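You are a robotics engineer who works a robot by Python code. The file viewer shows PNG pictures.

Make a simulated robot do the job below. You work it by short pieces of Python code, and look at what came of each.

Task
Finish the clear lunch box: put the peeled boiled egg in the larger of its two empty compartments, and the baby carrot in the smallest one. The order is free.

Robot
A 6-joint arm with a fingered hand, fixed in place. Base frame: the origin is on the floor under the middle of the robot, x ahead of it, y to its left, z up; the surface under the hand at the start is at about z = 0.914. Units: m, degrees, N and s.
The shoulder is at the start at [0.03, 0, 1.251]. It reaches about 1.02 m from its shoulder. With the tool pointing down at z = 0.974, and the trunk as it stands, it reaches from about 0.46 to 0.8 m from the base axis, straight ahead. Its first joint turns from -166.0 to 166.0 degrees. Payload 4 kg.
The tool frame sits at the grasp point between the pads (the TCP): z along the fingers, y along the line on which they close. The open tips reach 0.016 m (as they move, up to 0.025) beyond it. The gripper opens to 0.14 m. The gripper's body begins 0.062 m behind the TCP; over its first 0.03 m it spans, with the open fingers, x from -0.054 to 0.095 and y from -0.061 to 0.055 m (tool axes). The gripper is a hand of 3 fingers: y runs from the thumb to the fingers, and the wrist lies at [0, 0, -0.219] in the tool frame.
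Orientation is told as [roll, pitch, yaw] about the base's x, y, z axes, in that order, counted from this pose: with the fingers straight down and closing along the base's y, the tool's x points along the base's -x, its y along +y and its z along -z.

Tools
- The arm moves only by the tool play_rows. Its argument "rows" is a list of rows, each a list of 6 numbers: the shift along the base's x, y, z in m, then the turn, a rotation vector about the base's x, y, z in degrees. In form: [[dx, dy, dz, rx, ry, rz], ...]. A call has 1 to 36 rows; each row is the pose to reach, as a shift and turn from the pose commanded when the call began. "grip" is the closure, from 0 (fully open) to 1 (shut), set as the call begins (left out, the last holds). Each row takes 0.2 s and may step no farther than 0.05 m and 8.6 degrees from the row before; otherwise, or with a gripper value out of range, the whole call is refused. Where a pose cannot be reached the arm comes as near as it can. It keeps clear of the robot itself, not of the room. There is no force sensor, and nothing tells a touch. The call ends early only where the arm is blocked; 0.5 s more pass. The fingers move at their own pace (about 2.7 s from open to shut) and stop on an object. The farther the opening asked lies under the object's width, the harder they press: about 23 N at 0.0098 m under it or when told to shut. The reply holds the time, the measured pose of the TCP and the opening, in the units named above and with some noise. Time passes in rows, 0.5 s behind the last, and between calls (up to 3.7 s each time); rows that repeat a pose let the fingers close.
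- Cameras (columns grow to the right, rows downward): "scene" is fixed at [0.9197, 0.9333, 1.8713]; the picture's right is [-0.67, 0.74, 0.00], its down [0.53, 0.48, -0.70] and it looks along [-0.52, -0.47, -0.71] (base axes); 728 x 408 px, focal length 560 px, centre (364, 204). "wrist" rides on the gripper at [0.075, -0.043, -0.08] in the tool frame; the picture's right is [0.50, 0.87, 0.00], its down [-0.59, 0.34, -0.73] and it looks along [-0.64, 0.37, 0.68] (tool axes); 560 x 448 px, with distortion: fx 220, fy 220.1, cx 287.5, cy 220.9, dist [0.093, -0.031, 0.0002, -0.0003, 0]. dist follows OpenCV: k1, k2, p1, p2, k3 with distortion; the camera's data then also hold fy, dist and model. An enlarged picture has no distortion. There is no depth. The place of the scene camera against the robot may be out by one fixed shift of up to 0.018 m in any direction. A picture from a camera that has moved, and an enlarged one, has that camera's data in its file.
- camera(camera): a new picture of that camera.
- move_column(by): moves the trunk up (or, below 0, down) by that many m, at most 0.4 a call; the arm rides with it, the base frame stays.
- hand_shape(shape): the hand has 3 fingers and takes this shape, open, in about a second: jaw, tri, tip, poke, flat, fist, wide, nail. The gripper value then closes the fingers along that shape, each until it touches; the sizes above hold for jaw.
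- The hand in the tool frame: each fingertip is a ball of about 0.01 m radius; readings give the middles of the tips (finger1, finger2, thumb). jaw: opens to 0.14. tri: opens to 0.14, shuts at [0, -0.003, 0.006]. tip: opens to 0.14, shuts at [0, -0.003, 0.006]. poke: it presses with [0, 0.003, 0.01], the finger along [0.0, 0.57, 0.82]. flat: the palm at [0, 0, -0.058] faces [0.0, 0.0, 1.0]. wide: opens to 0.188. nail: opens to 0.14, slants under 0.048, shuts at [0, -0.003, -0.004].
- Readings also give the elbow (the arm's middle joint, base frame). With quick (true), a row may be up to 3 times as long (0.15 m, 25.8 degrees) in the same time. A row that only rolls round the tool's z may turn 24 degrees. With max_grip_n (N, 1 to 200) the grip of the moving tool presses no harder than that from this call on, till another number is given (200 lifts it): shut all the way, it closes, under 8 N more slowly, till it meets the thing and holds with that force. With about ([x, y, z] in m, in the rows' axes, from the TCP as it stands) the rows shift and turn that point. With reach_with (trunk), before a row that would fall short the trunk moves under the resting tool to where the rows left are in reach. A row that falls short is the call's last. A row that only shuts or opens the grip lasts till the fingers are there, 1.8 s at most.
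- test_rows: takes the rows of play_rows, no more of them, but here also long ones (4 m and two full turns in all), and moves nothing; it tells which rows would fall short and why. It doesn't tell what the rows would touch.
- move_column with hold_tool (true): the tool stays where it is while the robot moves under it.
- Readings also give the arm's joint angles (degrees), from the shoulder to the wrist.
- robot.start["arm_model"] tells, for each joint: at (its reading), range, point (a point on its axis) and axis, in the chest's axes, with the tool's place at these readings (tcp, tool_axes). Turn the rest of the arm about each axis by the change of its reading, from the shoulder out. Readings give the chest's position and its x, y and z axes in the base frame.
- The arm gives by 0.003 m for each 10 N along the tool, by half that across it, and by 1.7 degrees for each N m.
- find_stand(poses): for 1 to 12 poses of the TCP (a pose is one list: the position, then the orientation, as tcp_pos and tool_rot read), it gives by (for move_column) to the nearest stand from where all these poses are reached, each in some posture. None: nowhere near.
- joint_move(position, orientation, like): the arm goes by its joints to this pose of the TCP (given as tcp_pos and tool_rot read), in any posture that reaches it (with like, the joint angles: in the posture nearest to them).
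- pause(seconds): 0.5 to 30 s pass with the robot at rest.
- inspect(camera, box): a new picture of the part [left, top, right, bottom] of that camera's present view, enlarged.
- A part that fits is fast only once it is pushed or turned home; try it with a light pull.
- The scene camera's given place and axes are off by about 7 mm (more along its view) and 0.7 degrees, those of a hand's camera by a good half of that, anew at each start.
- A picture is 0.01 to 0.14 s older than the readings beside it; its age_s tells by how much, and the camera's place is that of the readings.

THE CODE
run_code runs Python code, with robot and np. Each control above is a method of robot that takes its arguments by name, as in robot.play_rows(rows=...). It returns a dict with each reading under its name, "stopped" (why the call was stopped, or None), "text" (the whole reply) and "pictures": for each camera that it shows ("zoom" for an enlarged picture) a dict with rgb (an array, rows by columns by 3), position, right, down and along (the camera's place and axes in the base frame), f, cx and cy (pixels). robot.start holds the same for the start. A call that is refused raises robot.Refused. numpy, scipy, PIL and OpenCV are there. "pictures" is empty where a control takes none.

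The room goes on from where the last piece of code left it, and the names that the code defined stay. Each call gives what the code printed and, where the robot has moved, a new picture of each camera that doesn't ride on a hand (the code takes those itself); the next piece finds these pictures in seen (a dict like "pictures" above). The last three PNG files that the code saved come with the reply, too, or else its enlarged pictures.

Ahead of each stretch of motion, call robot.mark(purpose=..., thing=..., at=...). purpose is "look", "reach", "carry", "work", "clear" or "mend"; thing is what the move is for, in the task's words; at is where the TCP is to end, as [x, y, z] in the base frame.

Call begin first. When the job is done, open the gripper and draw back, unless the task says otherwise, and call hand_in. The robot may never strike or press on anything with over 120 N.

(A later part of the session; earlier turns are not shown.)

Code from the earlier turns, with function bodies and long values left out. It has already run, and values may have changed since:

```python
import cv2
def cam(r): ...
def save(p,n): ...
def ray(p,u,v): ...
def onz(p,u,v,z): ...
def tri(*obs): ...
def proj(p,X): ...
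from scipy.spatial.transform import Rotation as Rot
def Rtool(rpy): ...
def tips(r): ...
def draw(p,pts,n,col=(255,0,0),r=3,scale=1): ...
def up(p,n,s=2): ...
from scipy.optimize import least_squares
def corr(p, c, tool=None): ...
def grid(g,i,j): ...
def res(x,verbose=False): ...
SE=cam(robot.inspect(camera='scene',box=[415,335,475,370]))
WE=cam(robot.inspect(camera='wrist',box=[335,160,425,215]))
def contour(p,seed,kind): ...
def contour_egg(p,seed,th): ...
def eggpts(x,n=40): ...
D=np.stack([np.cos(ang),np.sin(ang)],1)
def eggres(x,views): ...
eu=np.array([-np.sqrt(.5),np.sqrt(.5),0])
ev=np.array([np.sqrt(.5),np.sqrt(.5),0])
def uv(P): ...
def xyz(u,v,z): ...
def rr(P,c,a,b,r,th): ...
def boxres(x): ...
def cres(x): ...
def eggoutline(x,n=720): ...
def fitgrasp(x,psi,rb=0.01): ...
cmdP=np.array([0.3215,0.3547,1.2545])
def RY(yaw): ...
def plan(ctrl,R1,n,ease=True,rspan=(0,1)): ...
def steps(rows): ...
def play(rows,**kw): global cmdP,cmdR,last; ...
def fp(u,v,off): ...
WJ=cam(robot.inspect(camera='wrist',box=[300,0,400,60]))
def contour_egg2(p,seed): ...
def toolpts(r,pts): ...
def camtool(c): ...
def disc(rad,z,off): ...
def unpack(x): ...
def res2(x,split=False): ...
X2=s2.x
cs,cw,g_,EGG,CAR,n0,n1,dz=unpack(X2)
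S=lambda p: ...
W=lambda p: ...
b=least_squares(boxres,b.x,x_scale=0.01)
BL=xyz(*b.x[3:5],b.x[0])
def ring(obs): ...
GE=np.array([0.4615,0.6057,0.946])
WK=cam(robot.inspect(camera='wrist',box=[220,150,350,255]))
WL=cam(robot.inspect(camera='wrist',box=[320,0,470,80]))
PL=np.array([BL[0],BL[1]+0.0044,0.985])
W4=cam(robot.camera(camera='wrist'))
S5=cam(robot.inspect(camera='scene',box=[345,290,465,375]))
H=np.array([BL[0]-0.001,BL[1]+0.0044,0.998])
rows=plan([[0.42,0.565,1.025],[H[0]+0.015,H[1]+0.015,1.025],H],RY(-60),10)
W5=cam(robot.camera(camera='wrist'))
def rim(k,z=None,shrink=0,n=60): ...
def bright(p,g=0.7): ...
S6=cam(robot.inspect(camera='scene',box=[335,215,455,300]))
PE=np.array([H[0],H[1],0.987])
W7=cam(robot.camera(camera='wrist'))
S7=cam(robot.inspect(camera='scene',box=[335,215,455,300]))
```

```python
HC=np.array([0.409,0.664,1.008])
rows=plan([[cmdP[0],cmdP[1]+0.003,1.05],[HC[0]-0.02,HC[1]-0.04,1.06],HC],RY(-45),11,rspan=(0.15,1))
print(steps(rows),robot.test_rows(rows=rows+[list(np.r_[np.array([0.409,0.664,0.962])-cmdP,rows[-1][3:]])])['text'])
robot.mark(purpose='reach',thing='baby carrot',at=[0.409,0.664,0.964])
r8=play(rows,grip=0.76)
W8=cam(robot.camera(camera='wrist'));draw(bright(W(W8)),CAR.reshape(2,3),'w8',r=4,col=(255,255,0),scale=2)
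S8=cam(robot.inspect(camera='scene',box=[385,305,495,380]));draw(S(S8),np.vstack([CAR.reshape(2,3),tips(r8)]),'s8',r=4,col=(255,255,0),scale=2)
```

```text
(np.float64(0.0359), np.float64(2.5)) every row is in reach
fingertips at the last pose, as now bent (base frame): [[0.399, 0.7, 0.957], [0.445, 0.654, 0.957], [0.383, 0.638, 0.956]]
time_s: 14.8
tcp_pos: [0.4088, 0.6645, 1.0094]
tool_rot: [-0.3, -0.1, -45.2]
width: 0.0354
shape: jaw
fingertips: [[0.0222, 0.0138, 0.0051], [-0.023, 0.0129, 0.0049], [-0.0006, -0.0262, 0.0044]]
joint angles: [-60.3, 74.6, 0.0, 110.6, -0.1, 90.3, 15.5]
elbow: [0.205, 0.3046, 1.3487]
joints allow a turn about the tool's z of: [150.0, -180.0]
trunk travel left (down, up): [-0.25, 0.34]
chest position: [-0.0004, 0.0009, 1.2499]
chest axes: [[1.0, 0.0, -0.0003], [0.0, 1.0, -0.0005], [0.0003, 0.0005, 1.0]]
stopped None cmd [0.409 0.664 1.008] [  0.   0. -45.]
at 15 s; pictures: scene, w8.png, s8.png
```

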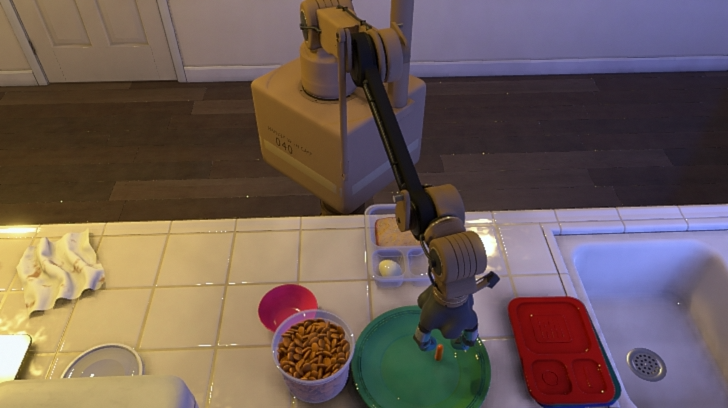

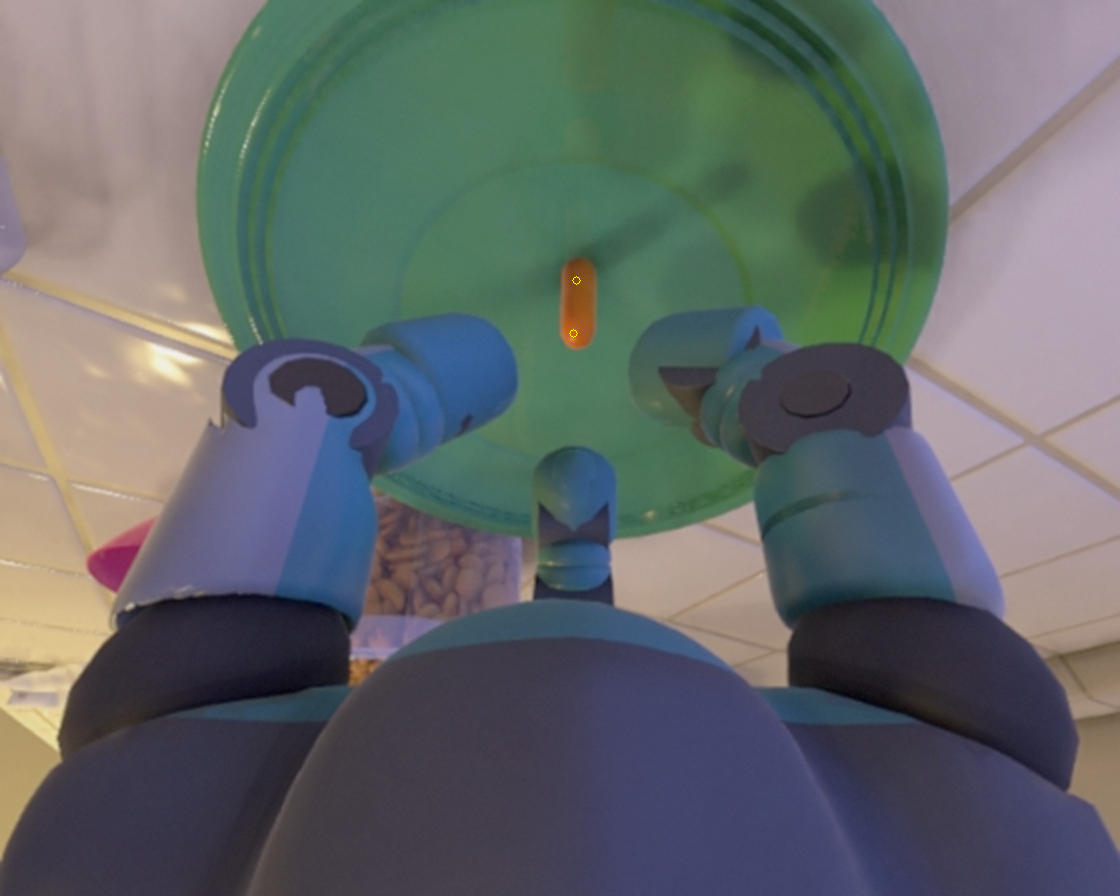

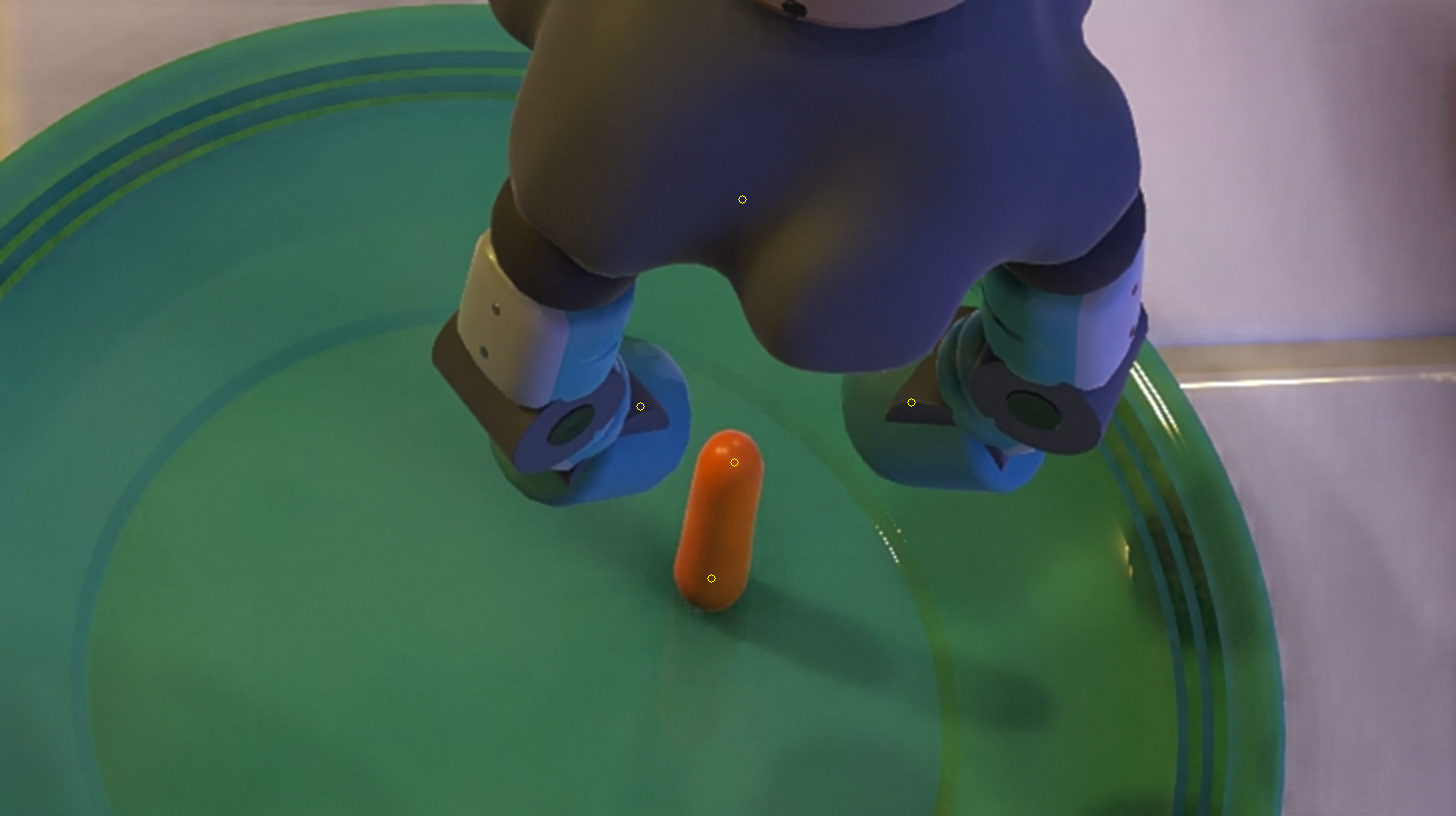

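```python
WN=cam(robot.inspect(camera='wrist',box=[245,115,335,187]))
print(WN['position'],WN['along'],WN['right'])
def ccar(p,seed):
    im=cv2.GaussianBlur(p['rgb'],(0,0),0.8).astype(float)
    m=((im[...,0]-im[...,1])>0).astype(np.uint8)
    n,l=cv2.connectedComponents(m);m=(l==l[seed[1],seed[0]]).astype(np.uint8)
    return max(cv2.findContours(m,cv2.RETR_EXTERNAL,cv2.CHAIN_APPROX_NONE)[0],key=len)[:,0].astype(float)
def seedof(p): 
    u,v=proj(W(p) if p['position'][2]<1.6 else S(p),CAR.reshape(2,3).mean(0))[0];return int(u),max(int(v),5)
cv=[(SE,0,False),(WE,1,False),(WJ,2,True),(WL,3,True),(W4,4,True),(WN,5,False)]
cc_=[ccar(p,seedof(p)) for p,_,_ in cv]
sph=np.array([[np.sin(a)*np.cos(b_),np.sin(a)*np.sin(b_),np.cos(a)] for a in np.linspace(0,np.pi,30) for b_ in np.linspace(0,2*np.pi,48,endpoint=False)])
def carpts(k): return np.vstack([k[:3]+k[6]*sph,k[3:6]+k[7]*sph])
def carres(k,cams):
    P=carpts(k);r=[]
    for (p,i,cut),c,q in zip(cv,cc_,cams):
        DD=D[D[:,1]>=0.05] if cut else D
        dist=np.linalg.norm(k[:3]-q['position'])
        r+=list(((proj(q,P)@DD.T).max(0)-(c@DD.T).max(0))/p['f']*dist*1000)
    return np.array(r)
c4=np.array([(625,110),(480,135),(340,210),(230,315),(165,430),(139,540),(160,640),(240,730),(380,795),(530,818),(680,792),(820,725),(930,610),(975,470),(960,350),(900,240),(820,170),(720,125)])/2
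def res3(x):
    base=res2(x[:47]);cs,cw,g,e,car,n0,n1,dz=unpack(x[:47]);n=x[47:65].reshape(3,6)
    cams=[corr(SE,cs),corr(WE,cw+n0),corr(WJ,cw+n1),corr(WL,cw+n[0]),corr(W4,cw+n[1]),corr(WN,cw+n[2])]
    return np.r_[base,carres(np.r_[car,x[65:67]],cams)/1.0,eggres(e,[(corr(WK,cw+n[0]),c4)])/1.0,(n[:,:3]/0.0007).ravel(),(n[:,3:]/0.002).ravel()]
s3=least_squares(res3,np.r_[X2,np.zeros(18),0.006,0.007],x_scale='jac',max_nfev=25);X3=s3.x
for n,v in zip('cs cw g e car n0 n1 dz'.split(),unpack(X3[:47])): print(n,v.round(4))
print(X3[47:65].reshape(3,6).round(4),X3[65:].round(4),np.abs(s3.fun).max(),s3.cost)
S9=cam(robot.inspect(camera='scene',box=[360,238,445,293]));up(S9,'s9')
draw(corr(WN,X3[6:12]+X3[59:65]),X3[25:31].reshape(2,3),'wn',r=4,col=(255,255,0),scale=2)
```

```text
[0.3259 0.6874 1.0892] [ 0.7076 -0.197  -0.6784] [ 0.2616  0.9651 -0.0074]
cs [-0.0005 -0.0138 -0.0203  0.0153 -0.0004 -0.0041]
cw [ 0.0016  0.0026  0.0045 -0.0044 -0.0086 -0.0054]
g [0.3532 0.4332 0.7852 0.1558 0.9139]
e [ 0.4613  0.602   0.9412  1.5346  0.0501  0.0269  0.0205 -0.1246]
car [0.4097 0.6641 0.9644 0.4099 0.6639 0.9267]
n0 [ 0.0004 -0.0001  0.0001 -0.      0.0012  0.0004]
n1 [-0.0002 -0.0007 -0.0001  0.0015 -0.0004 -0.0004]
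dz [ 0.0661 -0.0307  0.0628 -0.0289]
[[ 0.0002  0.0006 -0.0001 -0.0011  0.0007 -0.0003]
 [ 0.0002  0.0005  0.0004 -0.0007  0.      0.0002]
 [-0.0005  0.      0.     -0.     -0.0007 -0.0002]] [0.0054 0.0061] 2.1831969783552916 58.355749230741914
at 15 s; pictures: s9.png, wn.png
```

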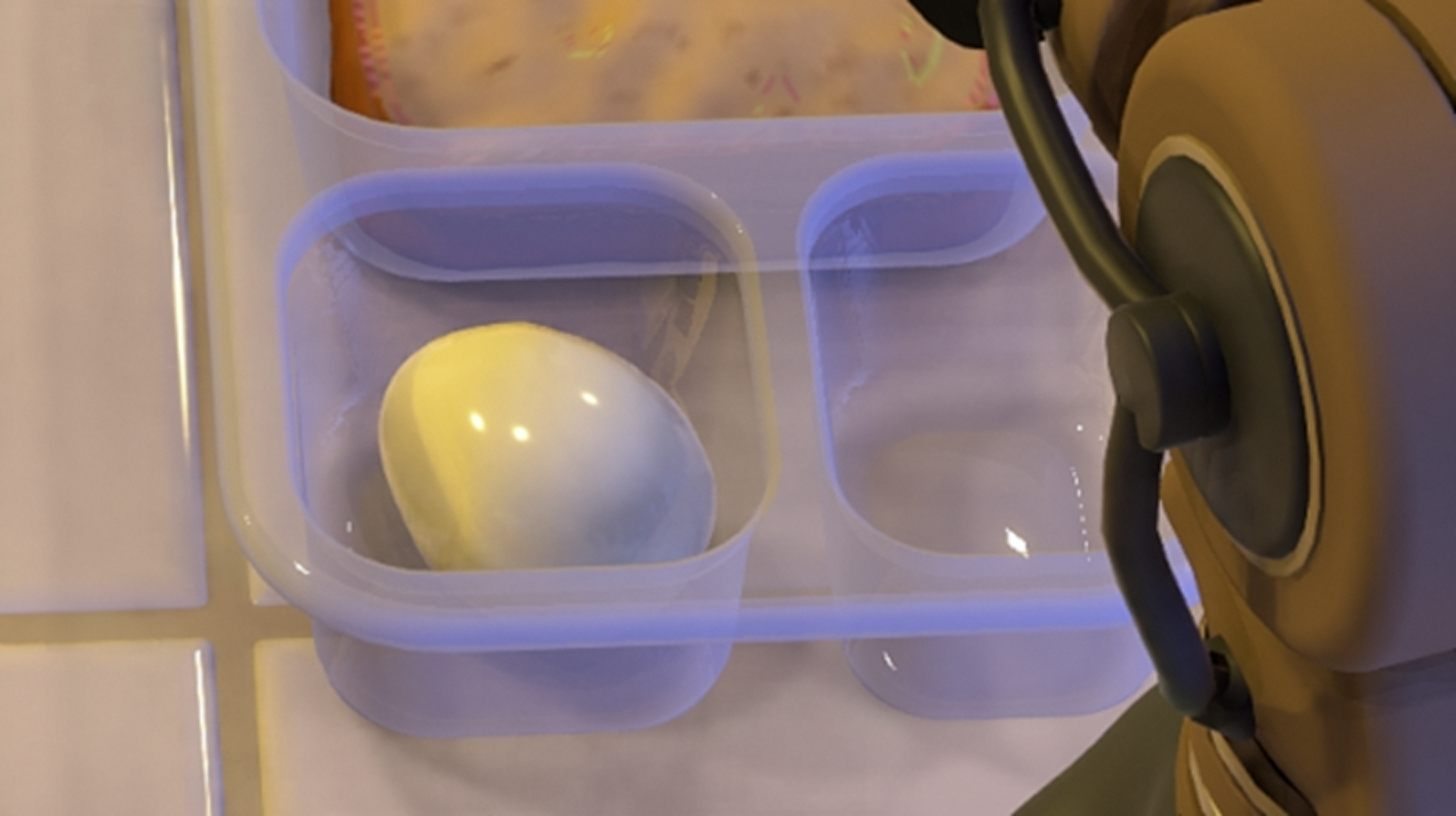

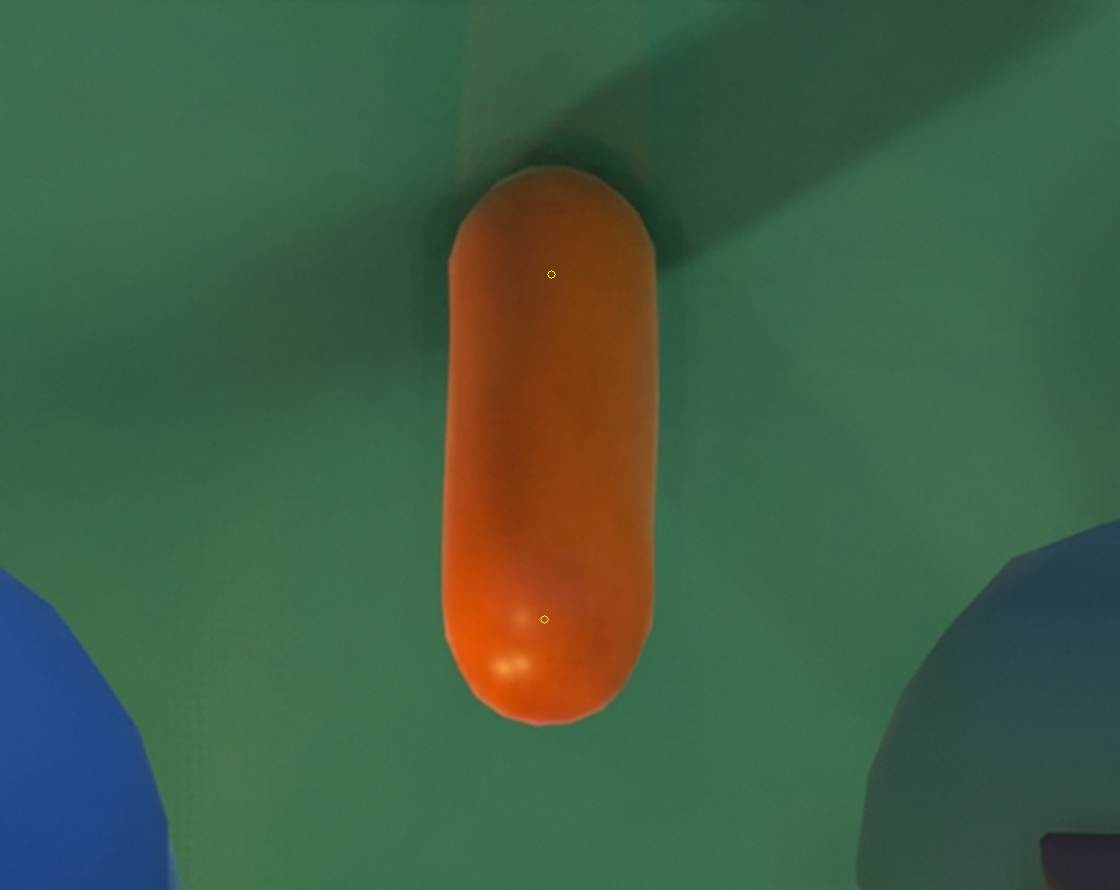

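```python
cs,cw,g_,_,CAR,n0,n1,dz=unpack(X3[:47])
b=least_squares(boxres,b.x,x_scale=0.01);BL=xyz(*b.x[3:5],b.x[0]);BR=xyz(*b.x[7:9],b.x[0]);print(b.x.round(4),BL,BR)
GC=np.array([0.4098,0.6638,0.9615])
robot.mark(purpose='reach',thing='baby carrot',at=GC.tolist())
r9=play(plan([GC],RY(-45),5))
W9=cam(robot.inspect(camera='wrist',box=[200,120,380,264]))
T9=tips(r9);print(T9.mean(0))
draw(bright(W(W9)),np.vstack([CAR.reshape(2,3),T9,T9.mean(0)]),'w9',r=4,col=(255,255,0),scale=2)
S10=cam(robot.inspect(camera='scene',box=[395,320,485,380]));up(bright(S10),'s10')
```

```text
[9.623e-01 9.000e-04 1.840e-02 9.830e-02 5.493e-01 3.370e-02 3.570e-02
 1.688e-01 5.494e-01 2.790e-02 3.610e-02] [0.31892673 0.4578748  0.96225532] [0.26912862 0.50781323 0.96225532]
time_s: 16.1
tcp_pos: [0.409, 0.663, 0.9619]
tool_rot: [-0.2, -0.1, -45.3]
width: 0.0355
shape: jaw
fingertips: [[0.0232, 0.0136, 0.005], [-0.0246, 0.0133, 0.0054], [-0.0006, -0.0262, 0.0044]]
joint angles: [-60.2, 79.4, 0.0, 113.8, -0.1, 90.2, 15.5]
elbow: [0.2083, 0.3113, 1.3153]
joints allow a turn about the tool's z of: [150.0, -180.0]
trunk travel left (down, up): [-0.25, 0.34]
chest position: [-0.0006, 0.0008, 1.2499]
chest axes: [[1.0, 0.0, -0.0002], [0.0, 1.0, -0.0004], [0.0002, 0.0004, 1.0]]
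stopped None cmd [0.4098 0.6638 0.9615] [  0.   0. -45.]
[0.4096286  0.66267202 0.95696705]
at 16 s; pictures: scene, w9.png, s10.png
```

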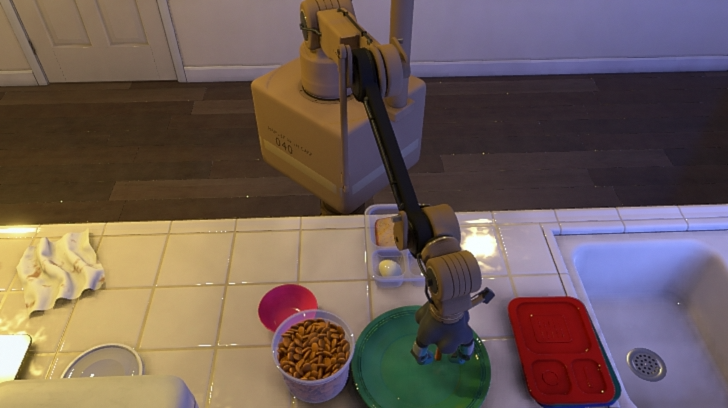

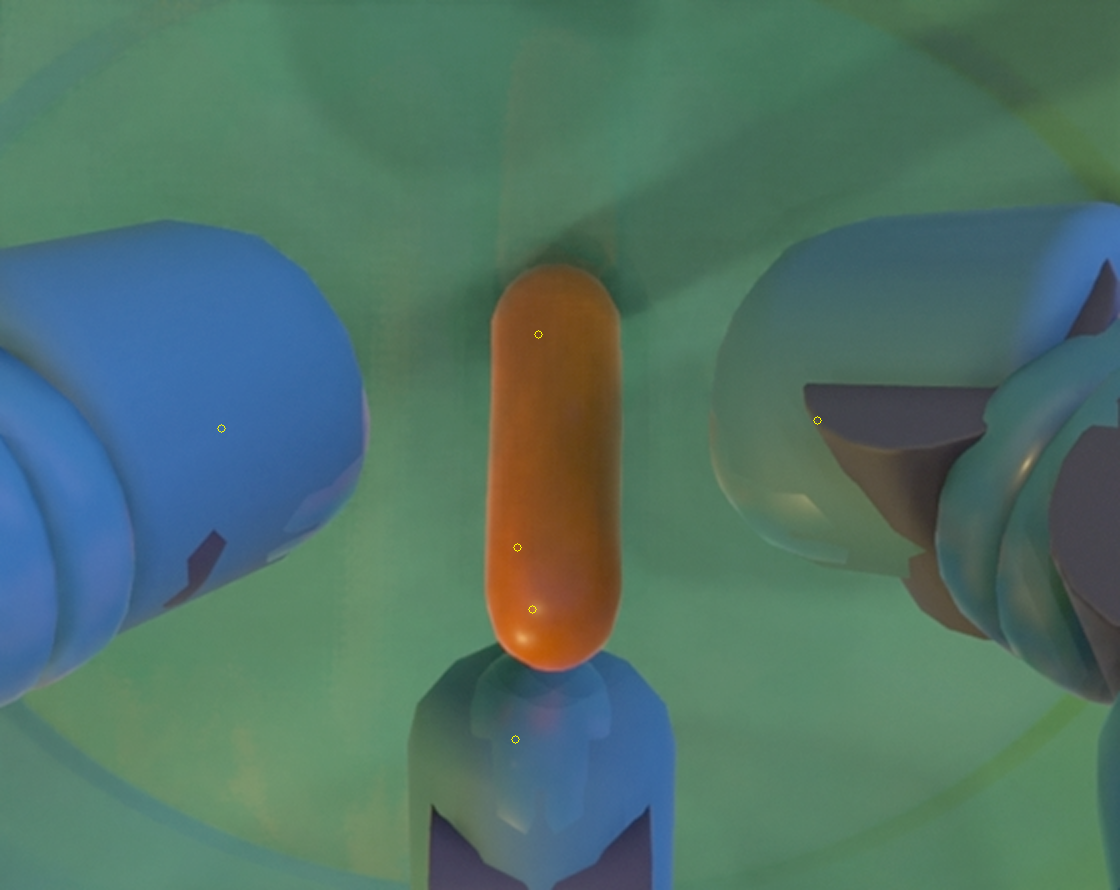

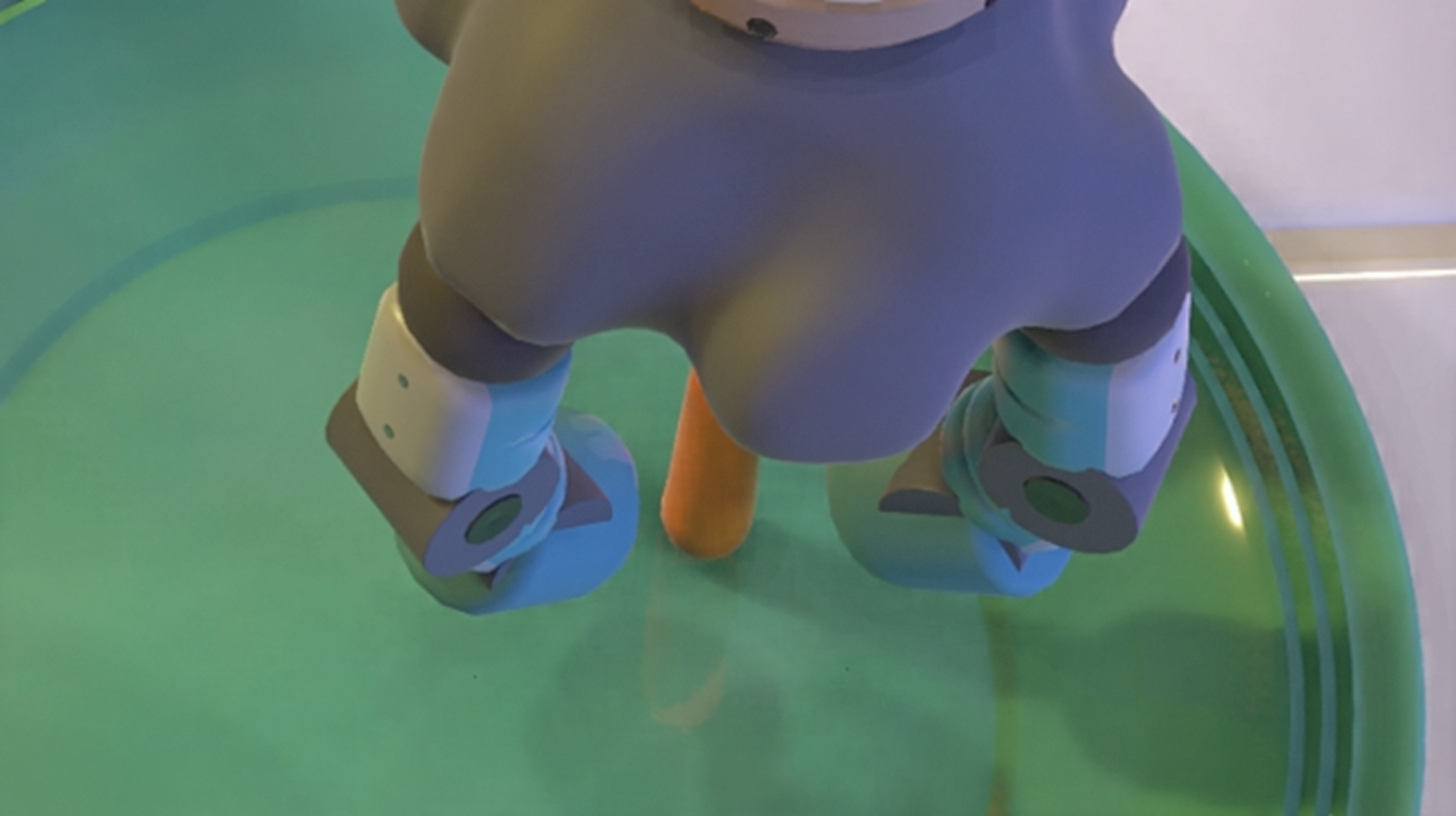

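```python
robot.mark(purpose='reach',thing='baby carrot',at=GC.tolist())
r10=play([[0,0,0,0,0,0]],grip=1.0,max_grip_n=4)
W10=cam(robot.inspect(camera='wrist',box=[200,120,380,264]));up(bright(W10),'w10')
S11=cam(robot.inspect(camera='scene',box=[395,320,485,380]));up(bright(S11),'s11')
```

```text
time_s: 17.8
tcp_pos: [0.4093, 0.6629, 0.9621]
tool_rot: [-0.2, -0.1, -45.3]
width: 0.0094
shape: jaw
fingertips: [[0.0138, 0.0091, 0.0084], [-0.011, 0.0062, 0.0071], [-0.0006, -0.0122, 0.0046]]
joint angles: [-60.2, 79.4, 0.0, 113.8, -0.1, 90.2, 15.5]
elbow: [0.2079, 0.3116, 1.3197]
joints allow a turn about the tool's z of: [150.0, -180.0]
trunk travel left (down, up): [-0.25, 0.34]
chest position: [-0.0006, 0.0008, 1.2499]
chest axes: [[1.0, 0.0, -0.0002], [0.0, 1.0, -0.0004], [0.0002, 0.0004, 1.0]]
stopped None cmd [0.4098 0.6638 0.9615] [  0.   0. -45.]
at 18 s; pictures: scene, w10.png, s11.png
```

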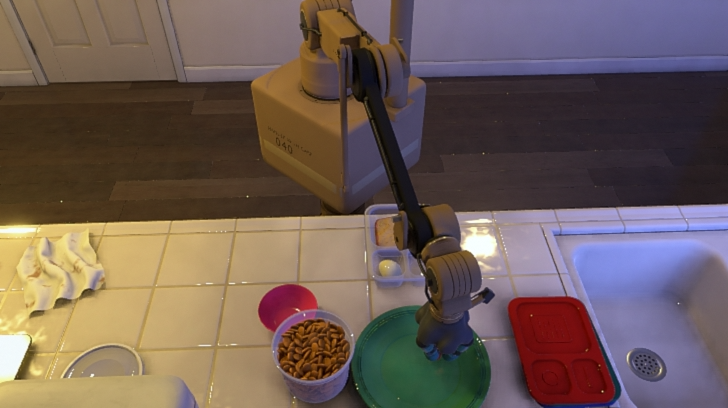

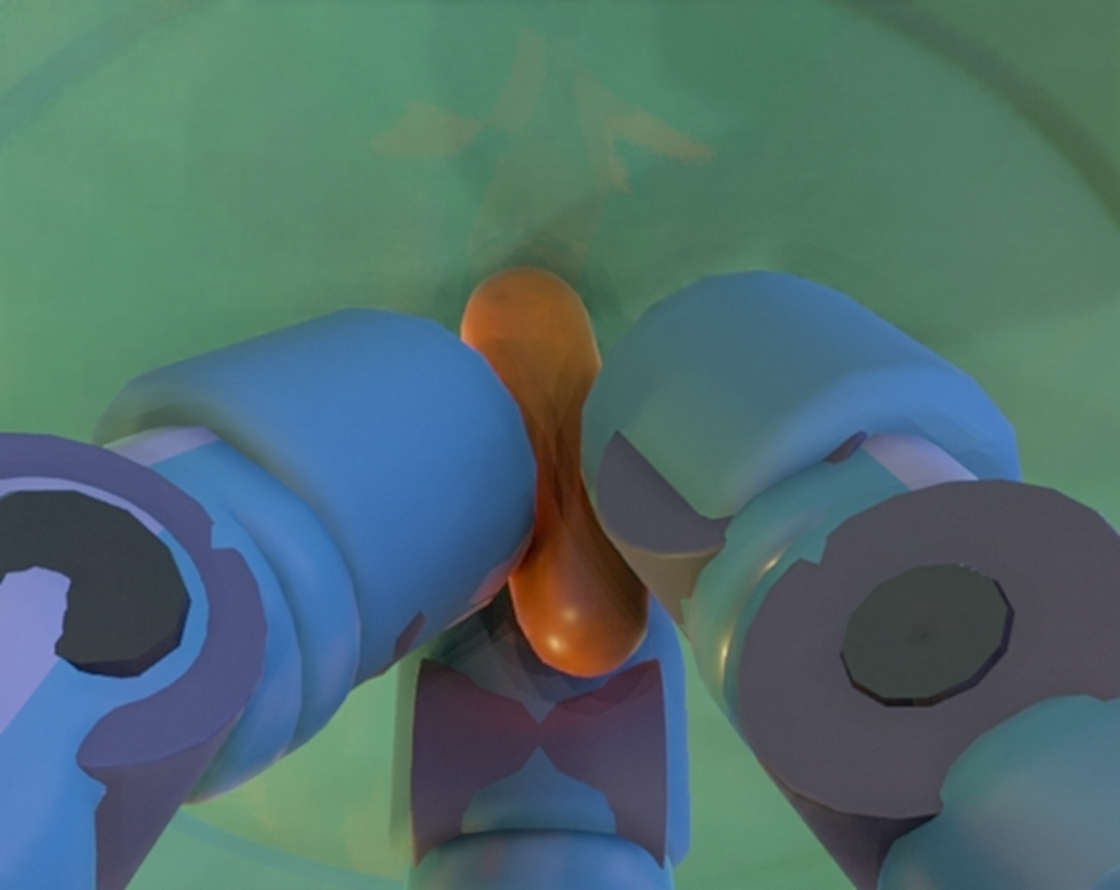

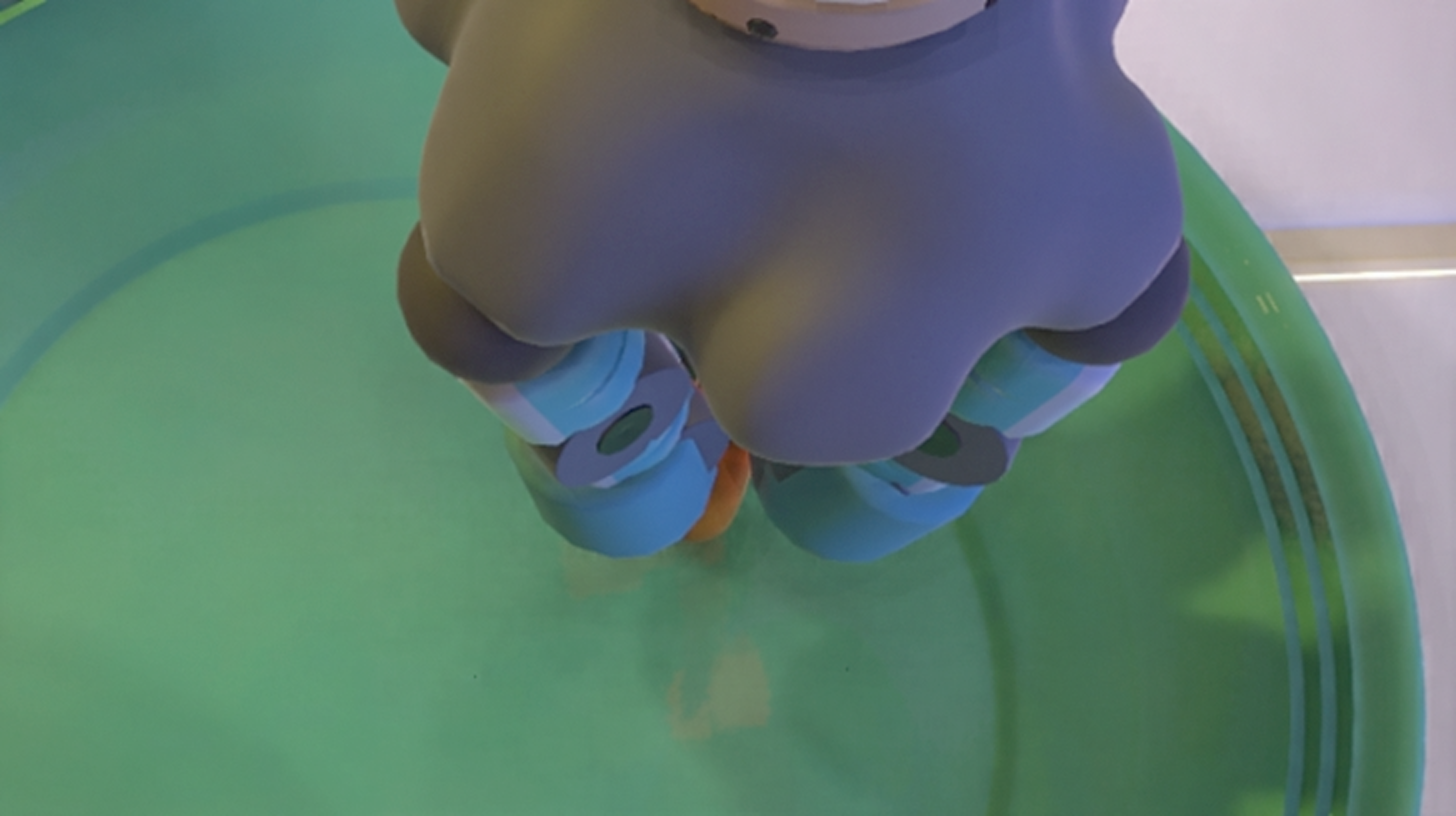

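```python
PC=BR-0.002*ev;PC[2]=0.989
RC=Rot.from_rotvec(10*eu,degrees=True)*RY(-45)
rows=plan([[GC[0],GC[1],1.03],[GC[0]-0.02,GC[1]-0.022,1.05],[PC[0]+0.005,PC[1]+0.005,1.06],[PC[0],PC[1],1.05],PC],RC,15,rspan=(0.25,0.85))
print(steps(rows),robot.test_rows(rows=rows)['text'])
for q in rows: 
    P=cmdP+q[:3];print((uv(P)-uv(BR)).round(3),end=' ')
robot.mark(purpose='carry',thing='baby carrot',at=PC.round(4).tolist())
r11=play(rows)
W11=cam(robot.camera(camera='wrist'));draw(bright(W(W11)),np.vstack([rim(0),rim(1)]),'w11',r=1,scale=2)
S12=cam(robot.inspect(camera='scene',box=[360,225,460,295]));up(S12,'s12')
```

```text
(np.float64(0.0308), np.float64(1.73)) every row is in reach
fingertips at the last pose, as now bent (base frame): [[0.263, 0.521, 0.98], [0.28, 0.502, 0.981], [0.259, 0.498, 0.986]]
[0.011 0.21  0.002] [0.011 0.209 0.012] [0.011 0.206 0.027] [0.01  0.197 0.045] [0.009 0.178 0.061] [0.008 0.152 0.072] [0.006 0.123 0.08 ] [0.005 0.093 0.083] [0.003 0.063 0.084] [0.002 0.035 0.081] [0.001 0.012 0.071] [0.    0.001 0.055] [ 0.    -0.002  0.039] [ 0.    -0.002  0.03 ] [-0.    -0.002  0.027] time_s: 21.3
tcp_pos: [0.2682, 0.5062, 0.9906]
tool_rot: [-9.9, 0.1, -44.9]
width: 0.0108
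shape: jaw
fingertips: [[0.013, 0.0077, 0.0081], [-0.011, 0.0062, 0.0071], [0.0001, -0.0126, 0.0043]]
joint angles: [-63.6, 52.5, 0.0, 142.2, 3.2, 99.3, 18.7]
elbow: [0.1575, 0.2606, 1.4748]
joints allow a turn about the tool's z of: [150.0, -190.0]
trunk travel left (down, up): [-0.25, 0.34]
chest position: [-0.0006, 0.0007, 1.2499]
chest axes: [[1.0, 0.0, -0.0002], [0.0, 1.0, -0.0003], [0.0002, 0.0003, 1.0]]
stopped None cmd [0.2677 0.5064 0.989 ] [-10.   0. -45.]
at 21 s; pictures: scene, w11.png, s12.png
```

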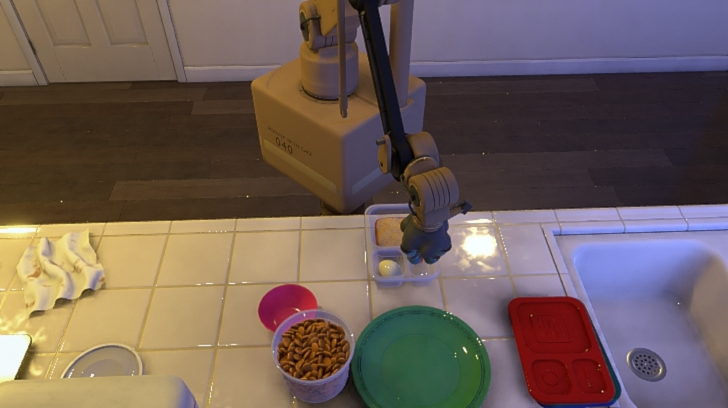

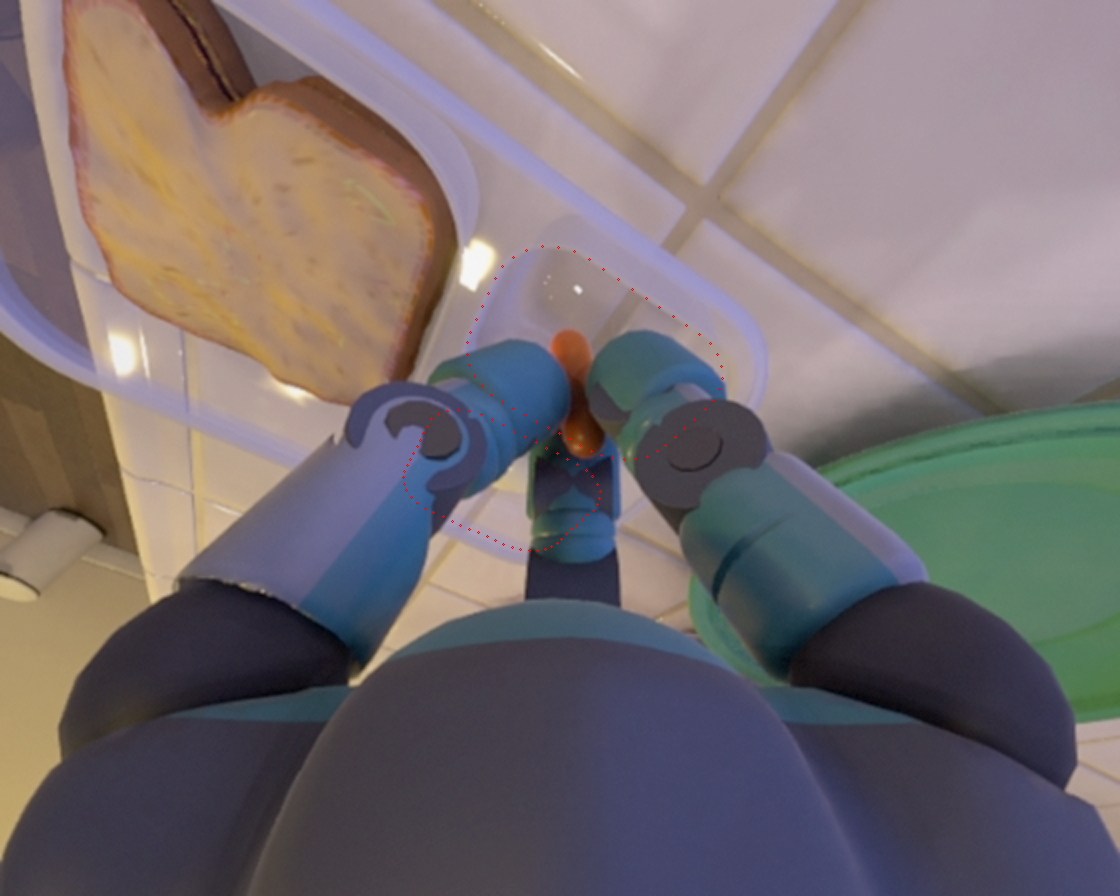

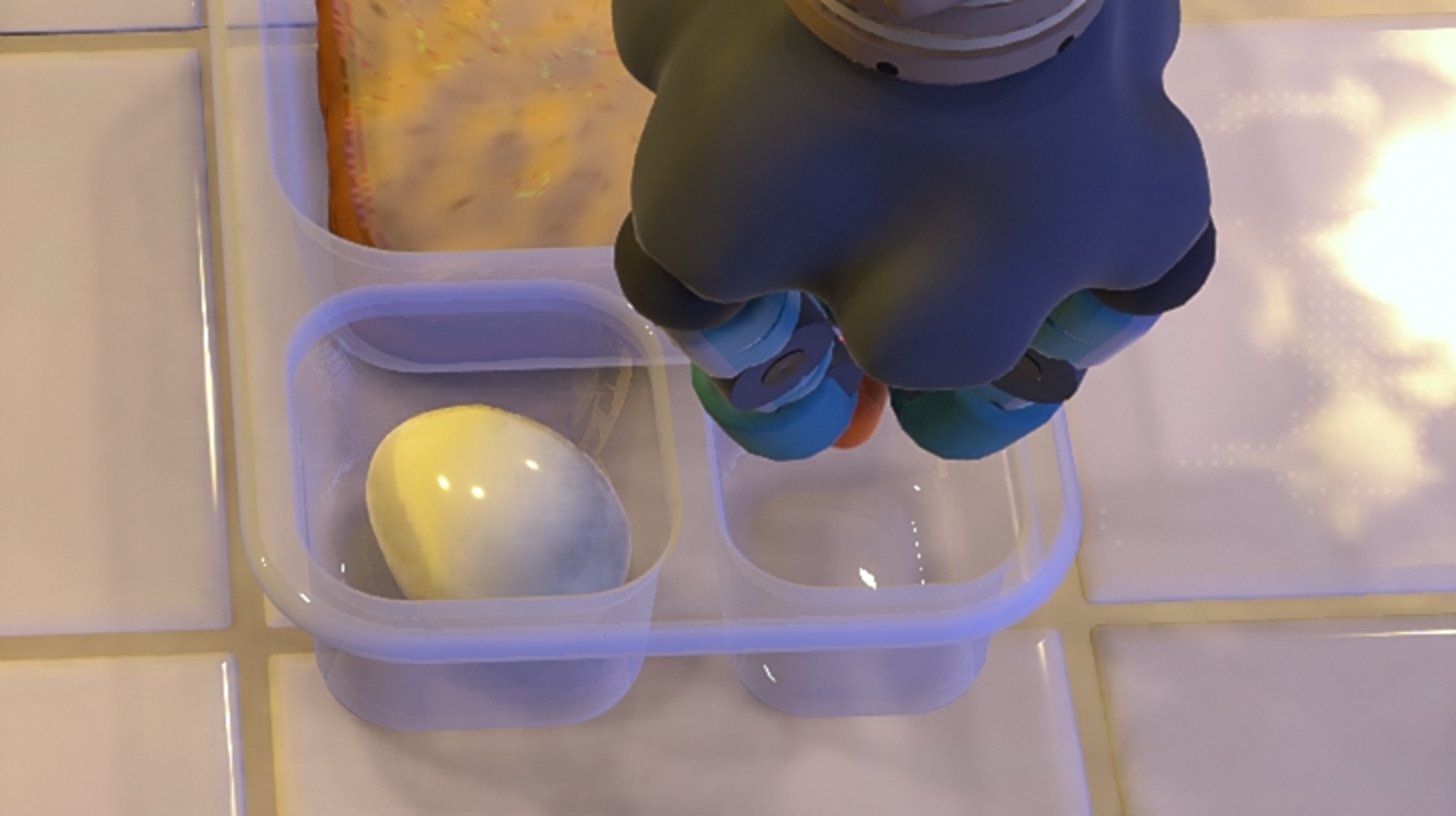

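```python
robot.mark(purpose='clear',thing='baby carrot',at=PC.round(4).tolist())
r12=play([[0,0,0,0,0,0]],grip=0.81)
W12=cam(robot.camera(camera='wrist'));up(bright(W12),'w12')
S13=cam(robot.inspect(camera='scene',box=[360,225,460,295]));up(S13,'s13')
```

```text
time_s: 22.6
tcp_pos: [0.2682, 0.5063, 0.9908]
tool_rot: [-9.9, 0.1, -44.9]
width: 0.0291
shape: jaw
fingertips: [[0.0215, 0.0123, 0.0051], [-0.0208, 0.0125, 0.0054], [-0.0006, -0.0243, 0.005]]
joint angles: [-63.6, 52.5, 0.0, 142.2, 3.2, 99.3, 18.7]
elbow: [0.1575, 0.2606, 1.4748]
joints allow a turn about the tool's z of: [150.0, -190.0]
trunk travel left (down, up): [-0.25, 0.34]
chest position: [-0.0006, 0.0007, 1.2499]
chest axes: [[1.0, 0.0, -0.0002], [0.0, 1.0, -0.0003], [0.0002, 0.0003, 1.0]]
stopped None cmd [0.2677 0.5064 0.989 ] [-10.   0. -45.]
at 23 s; pictures: scene, w12.png, s13.png
```

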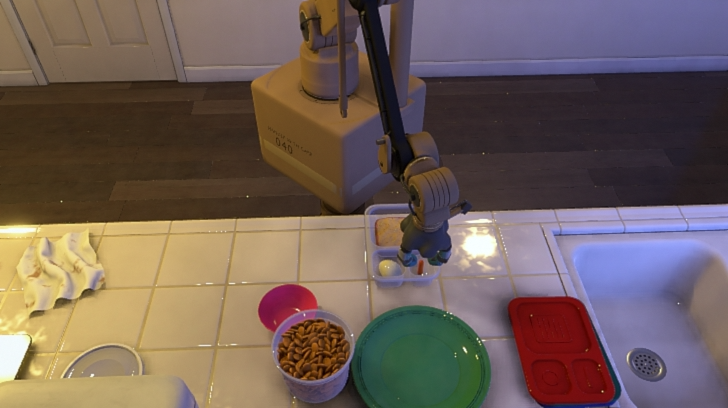

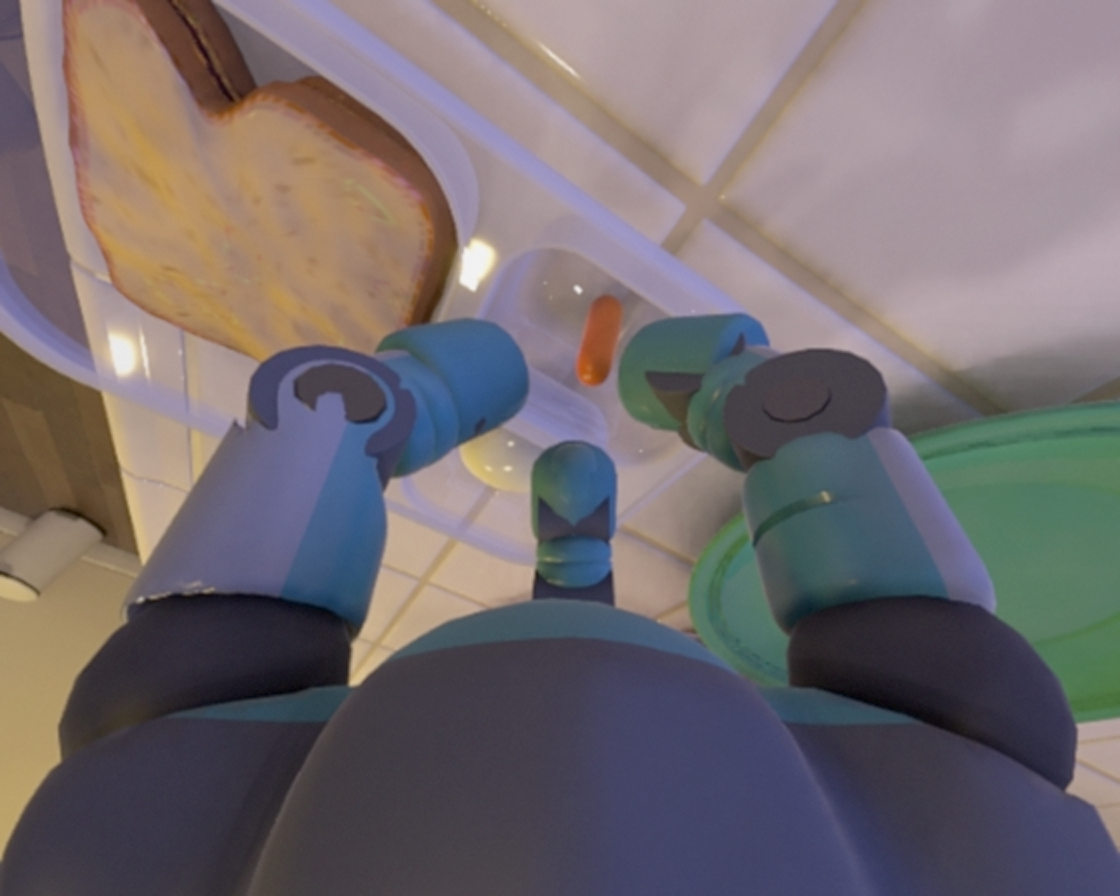

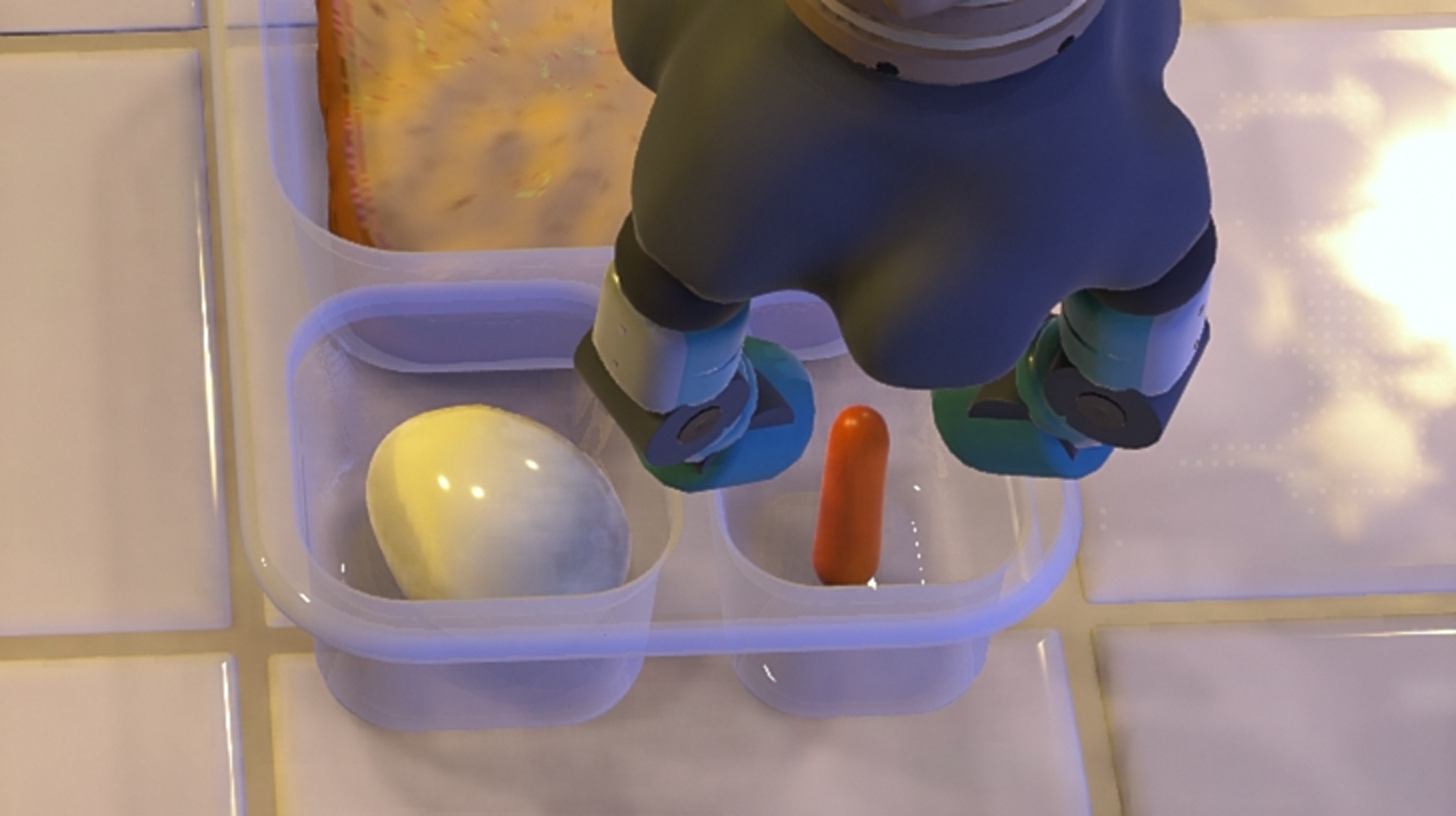

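```python
WO=cam(robot.inspect(camera='wrist',box=[250,130,350,210]));up(bright(WO),'wo')
S14=cam(robot.inspect(camera='scene',box=[360,238,445,293]));up(S14,'s14')
ca=ccar(S14,tuple(int(v) for v in proj(S(S14),BR-[0,0,0.018])[0]));cb=ccar(WO,(280,222))
def cr(k):
    P=carpts(np.r_[k,0.0054,0.0061]);r=[]
    for q,c in((S(S14),ca),(W(WO),cb)):
        r+=list(((proj(q,P)@D.T).max(0)-(c@D.T).max(0))/q['f']*np.linalg.norm(k[:3]-q['position'])*1000)
    return np.array(r)
print(ca.min(0),ca.max(0),cb.min(0),cb.max(0))
print('top',tri((S(S13),859/2,433/2),(W(W12),593/2,370/2)),'base',tri((S(S13),846/2,560/2),(W(W12),607/2,310/2)),BR)
```

```text
[0. 0.] [727. 407.] [0. 0.] [559. 444.]
top (array([0.2692, 0.5082, 0.9616]), [0.0005, 0.0005]) base (array([0.2685, 0.5083, 0.9235]), [0.0008, 0.0008]) [0.26912862 0.50781323 0.96225532]
at 23 s; pictures: wo.png, s14.png
```

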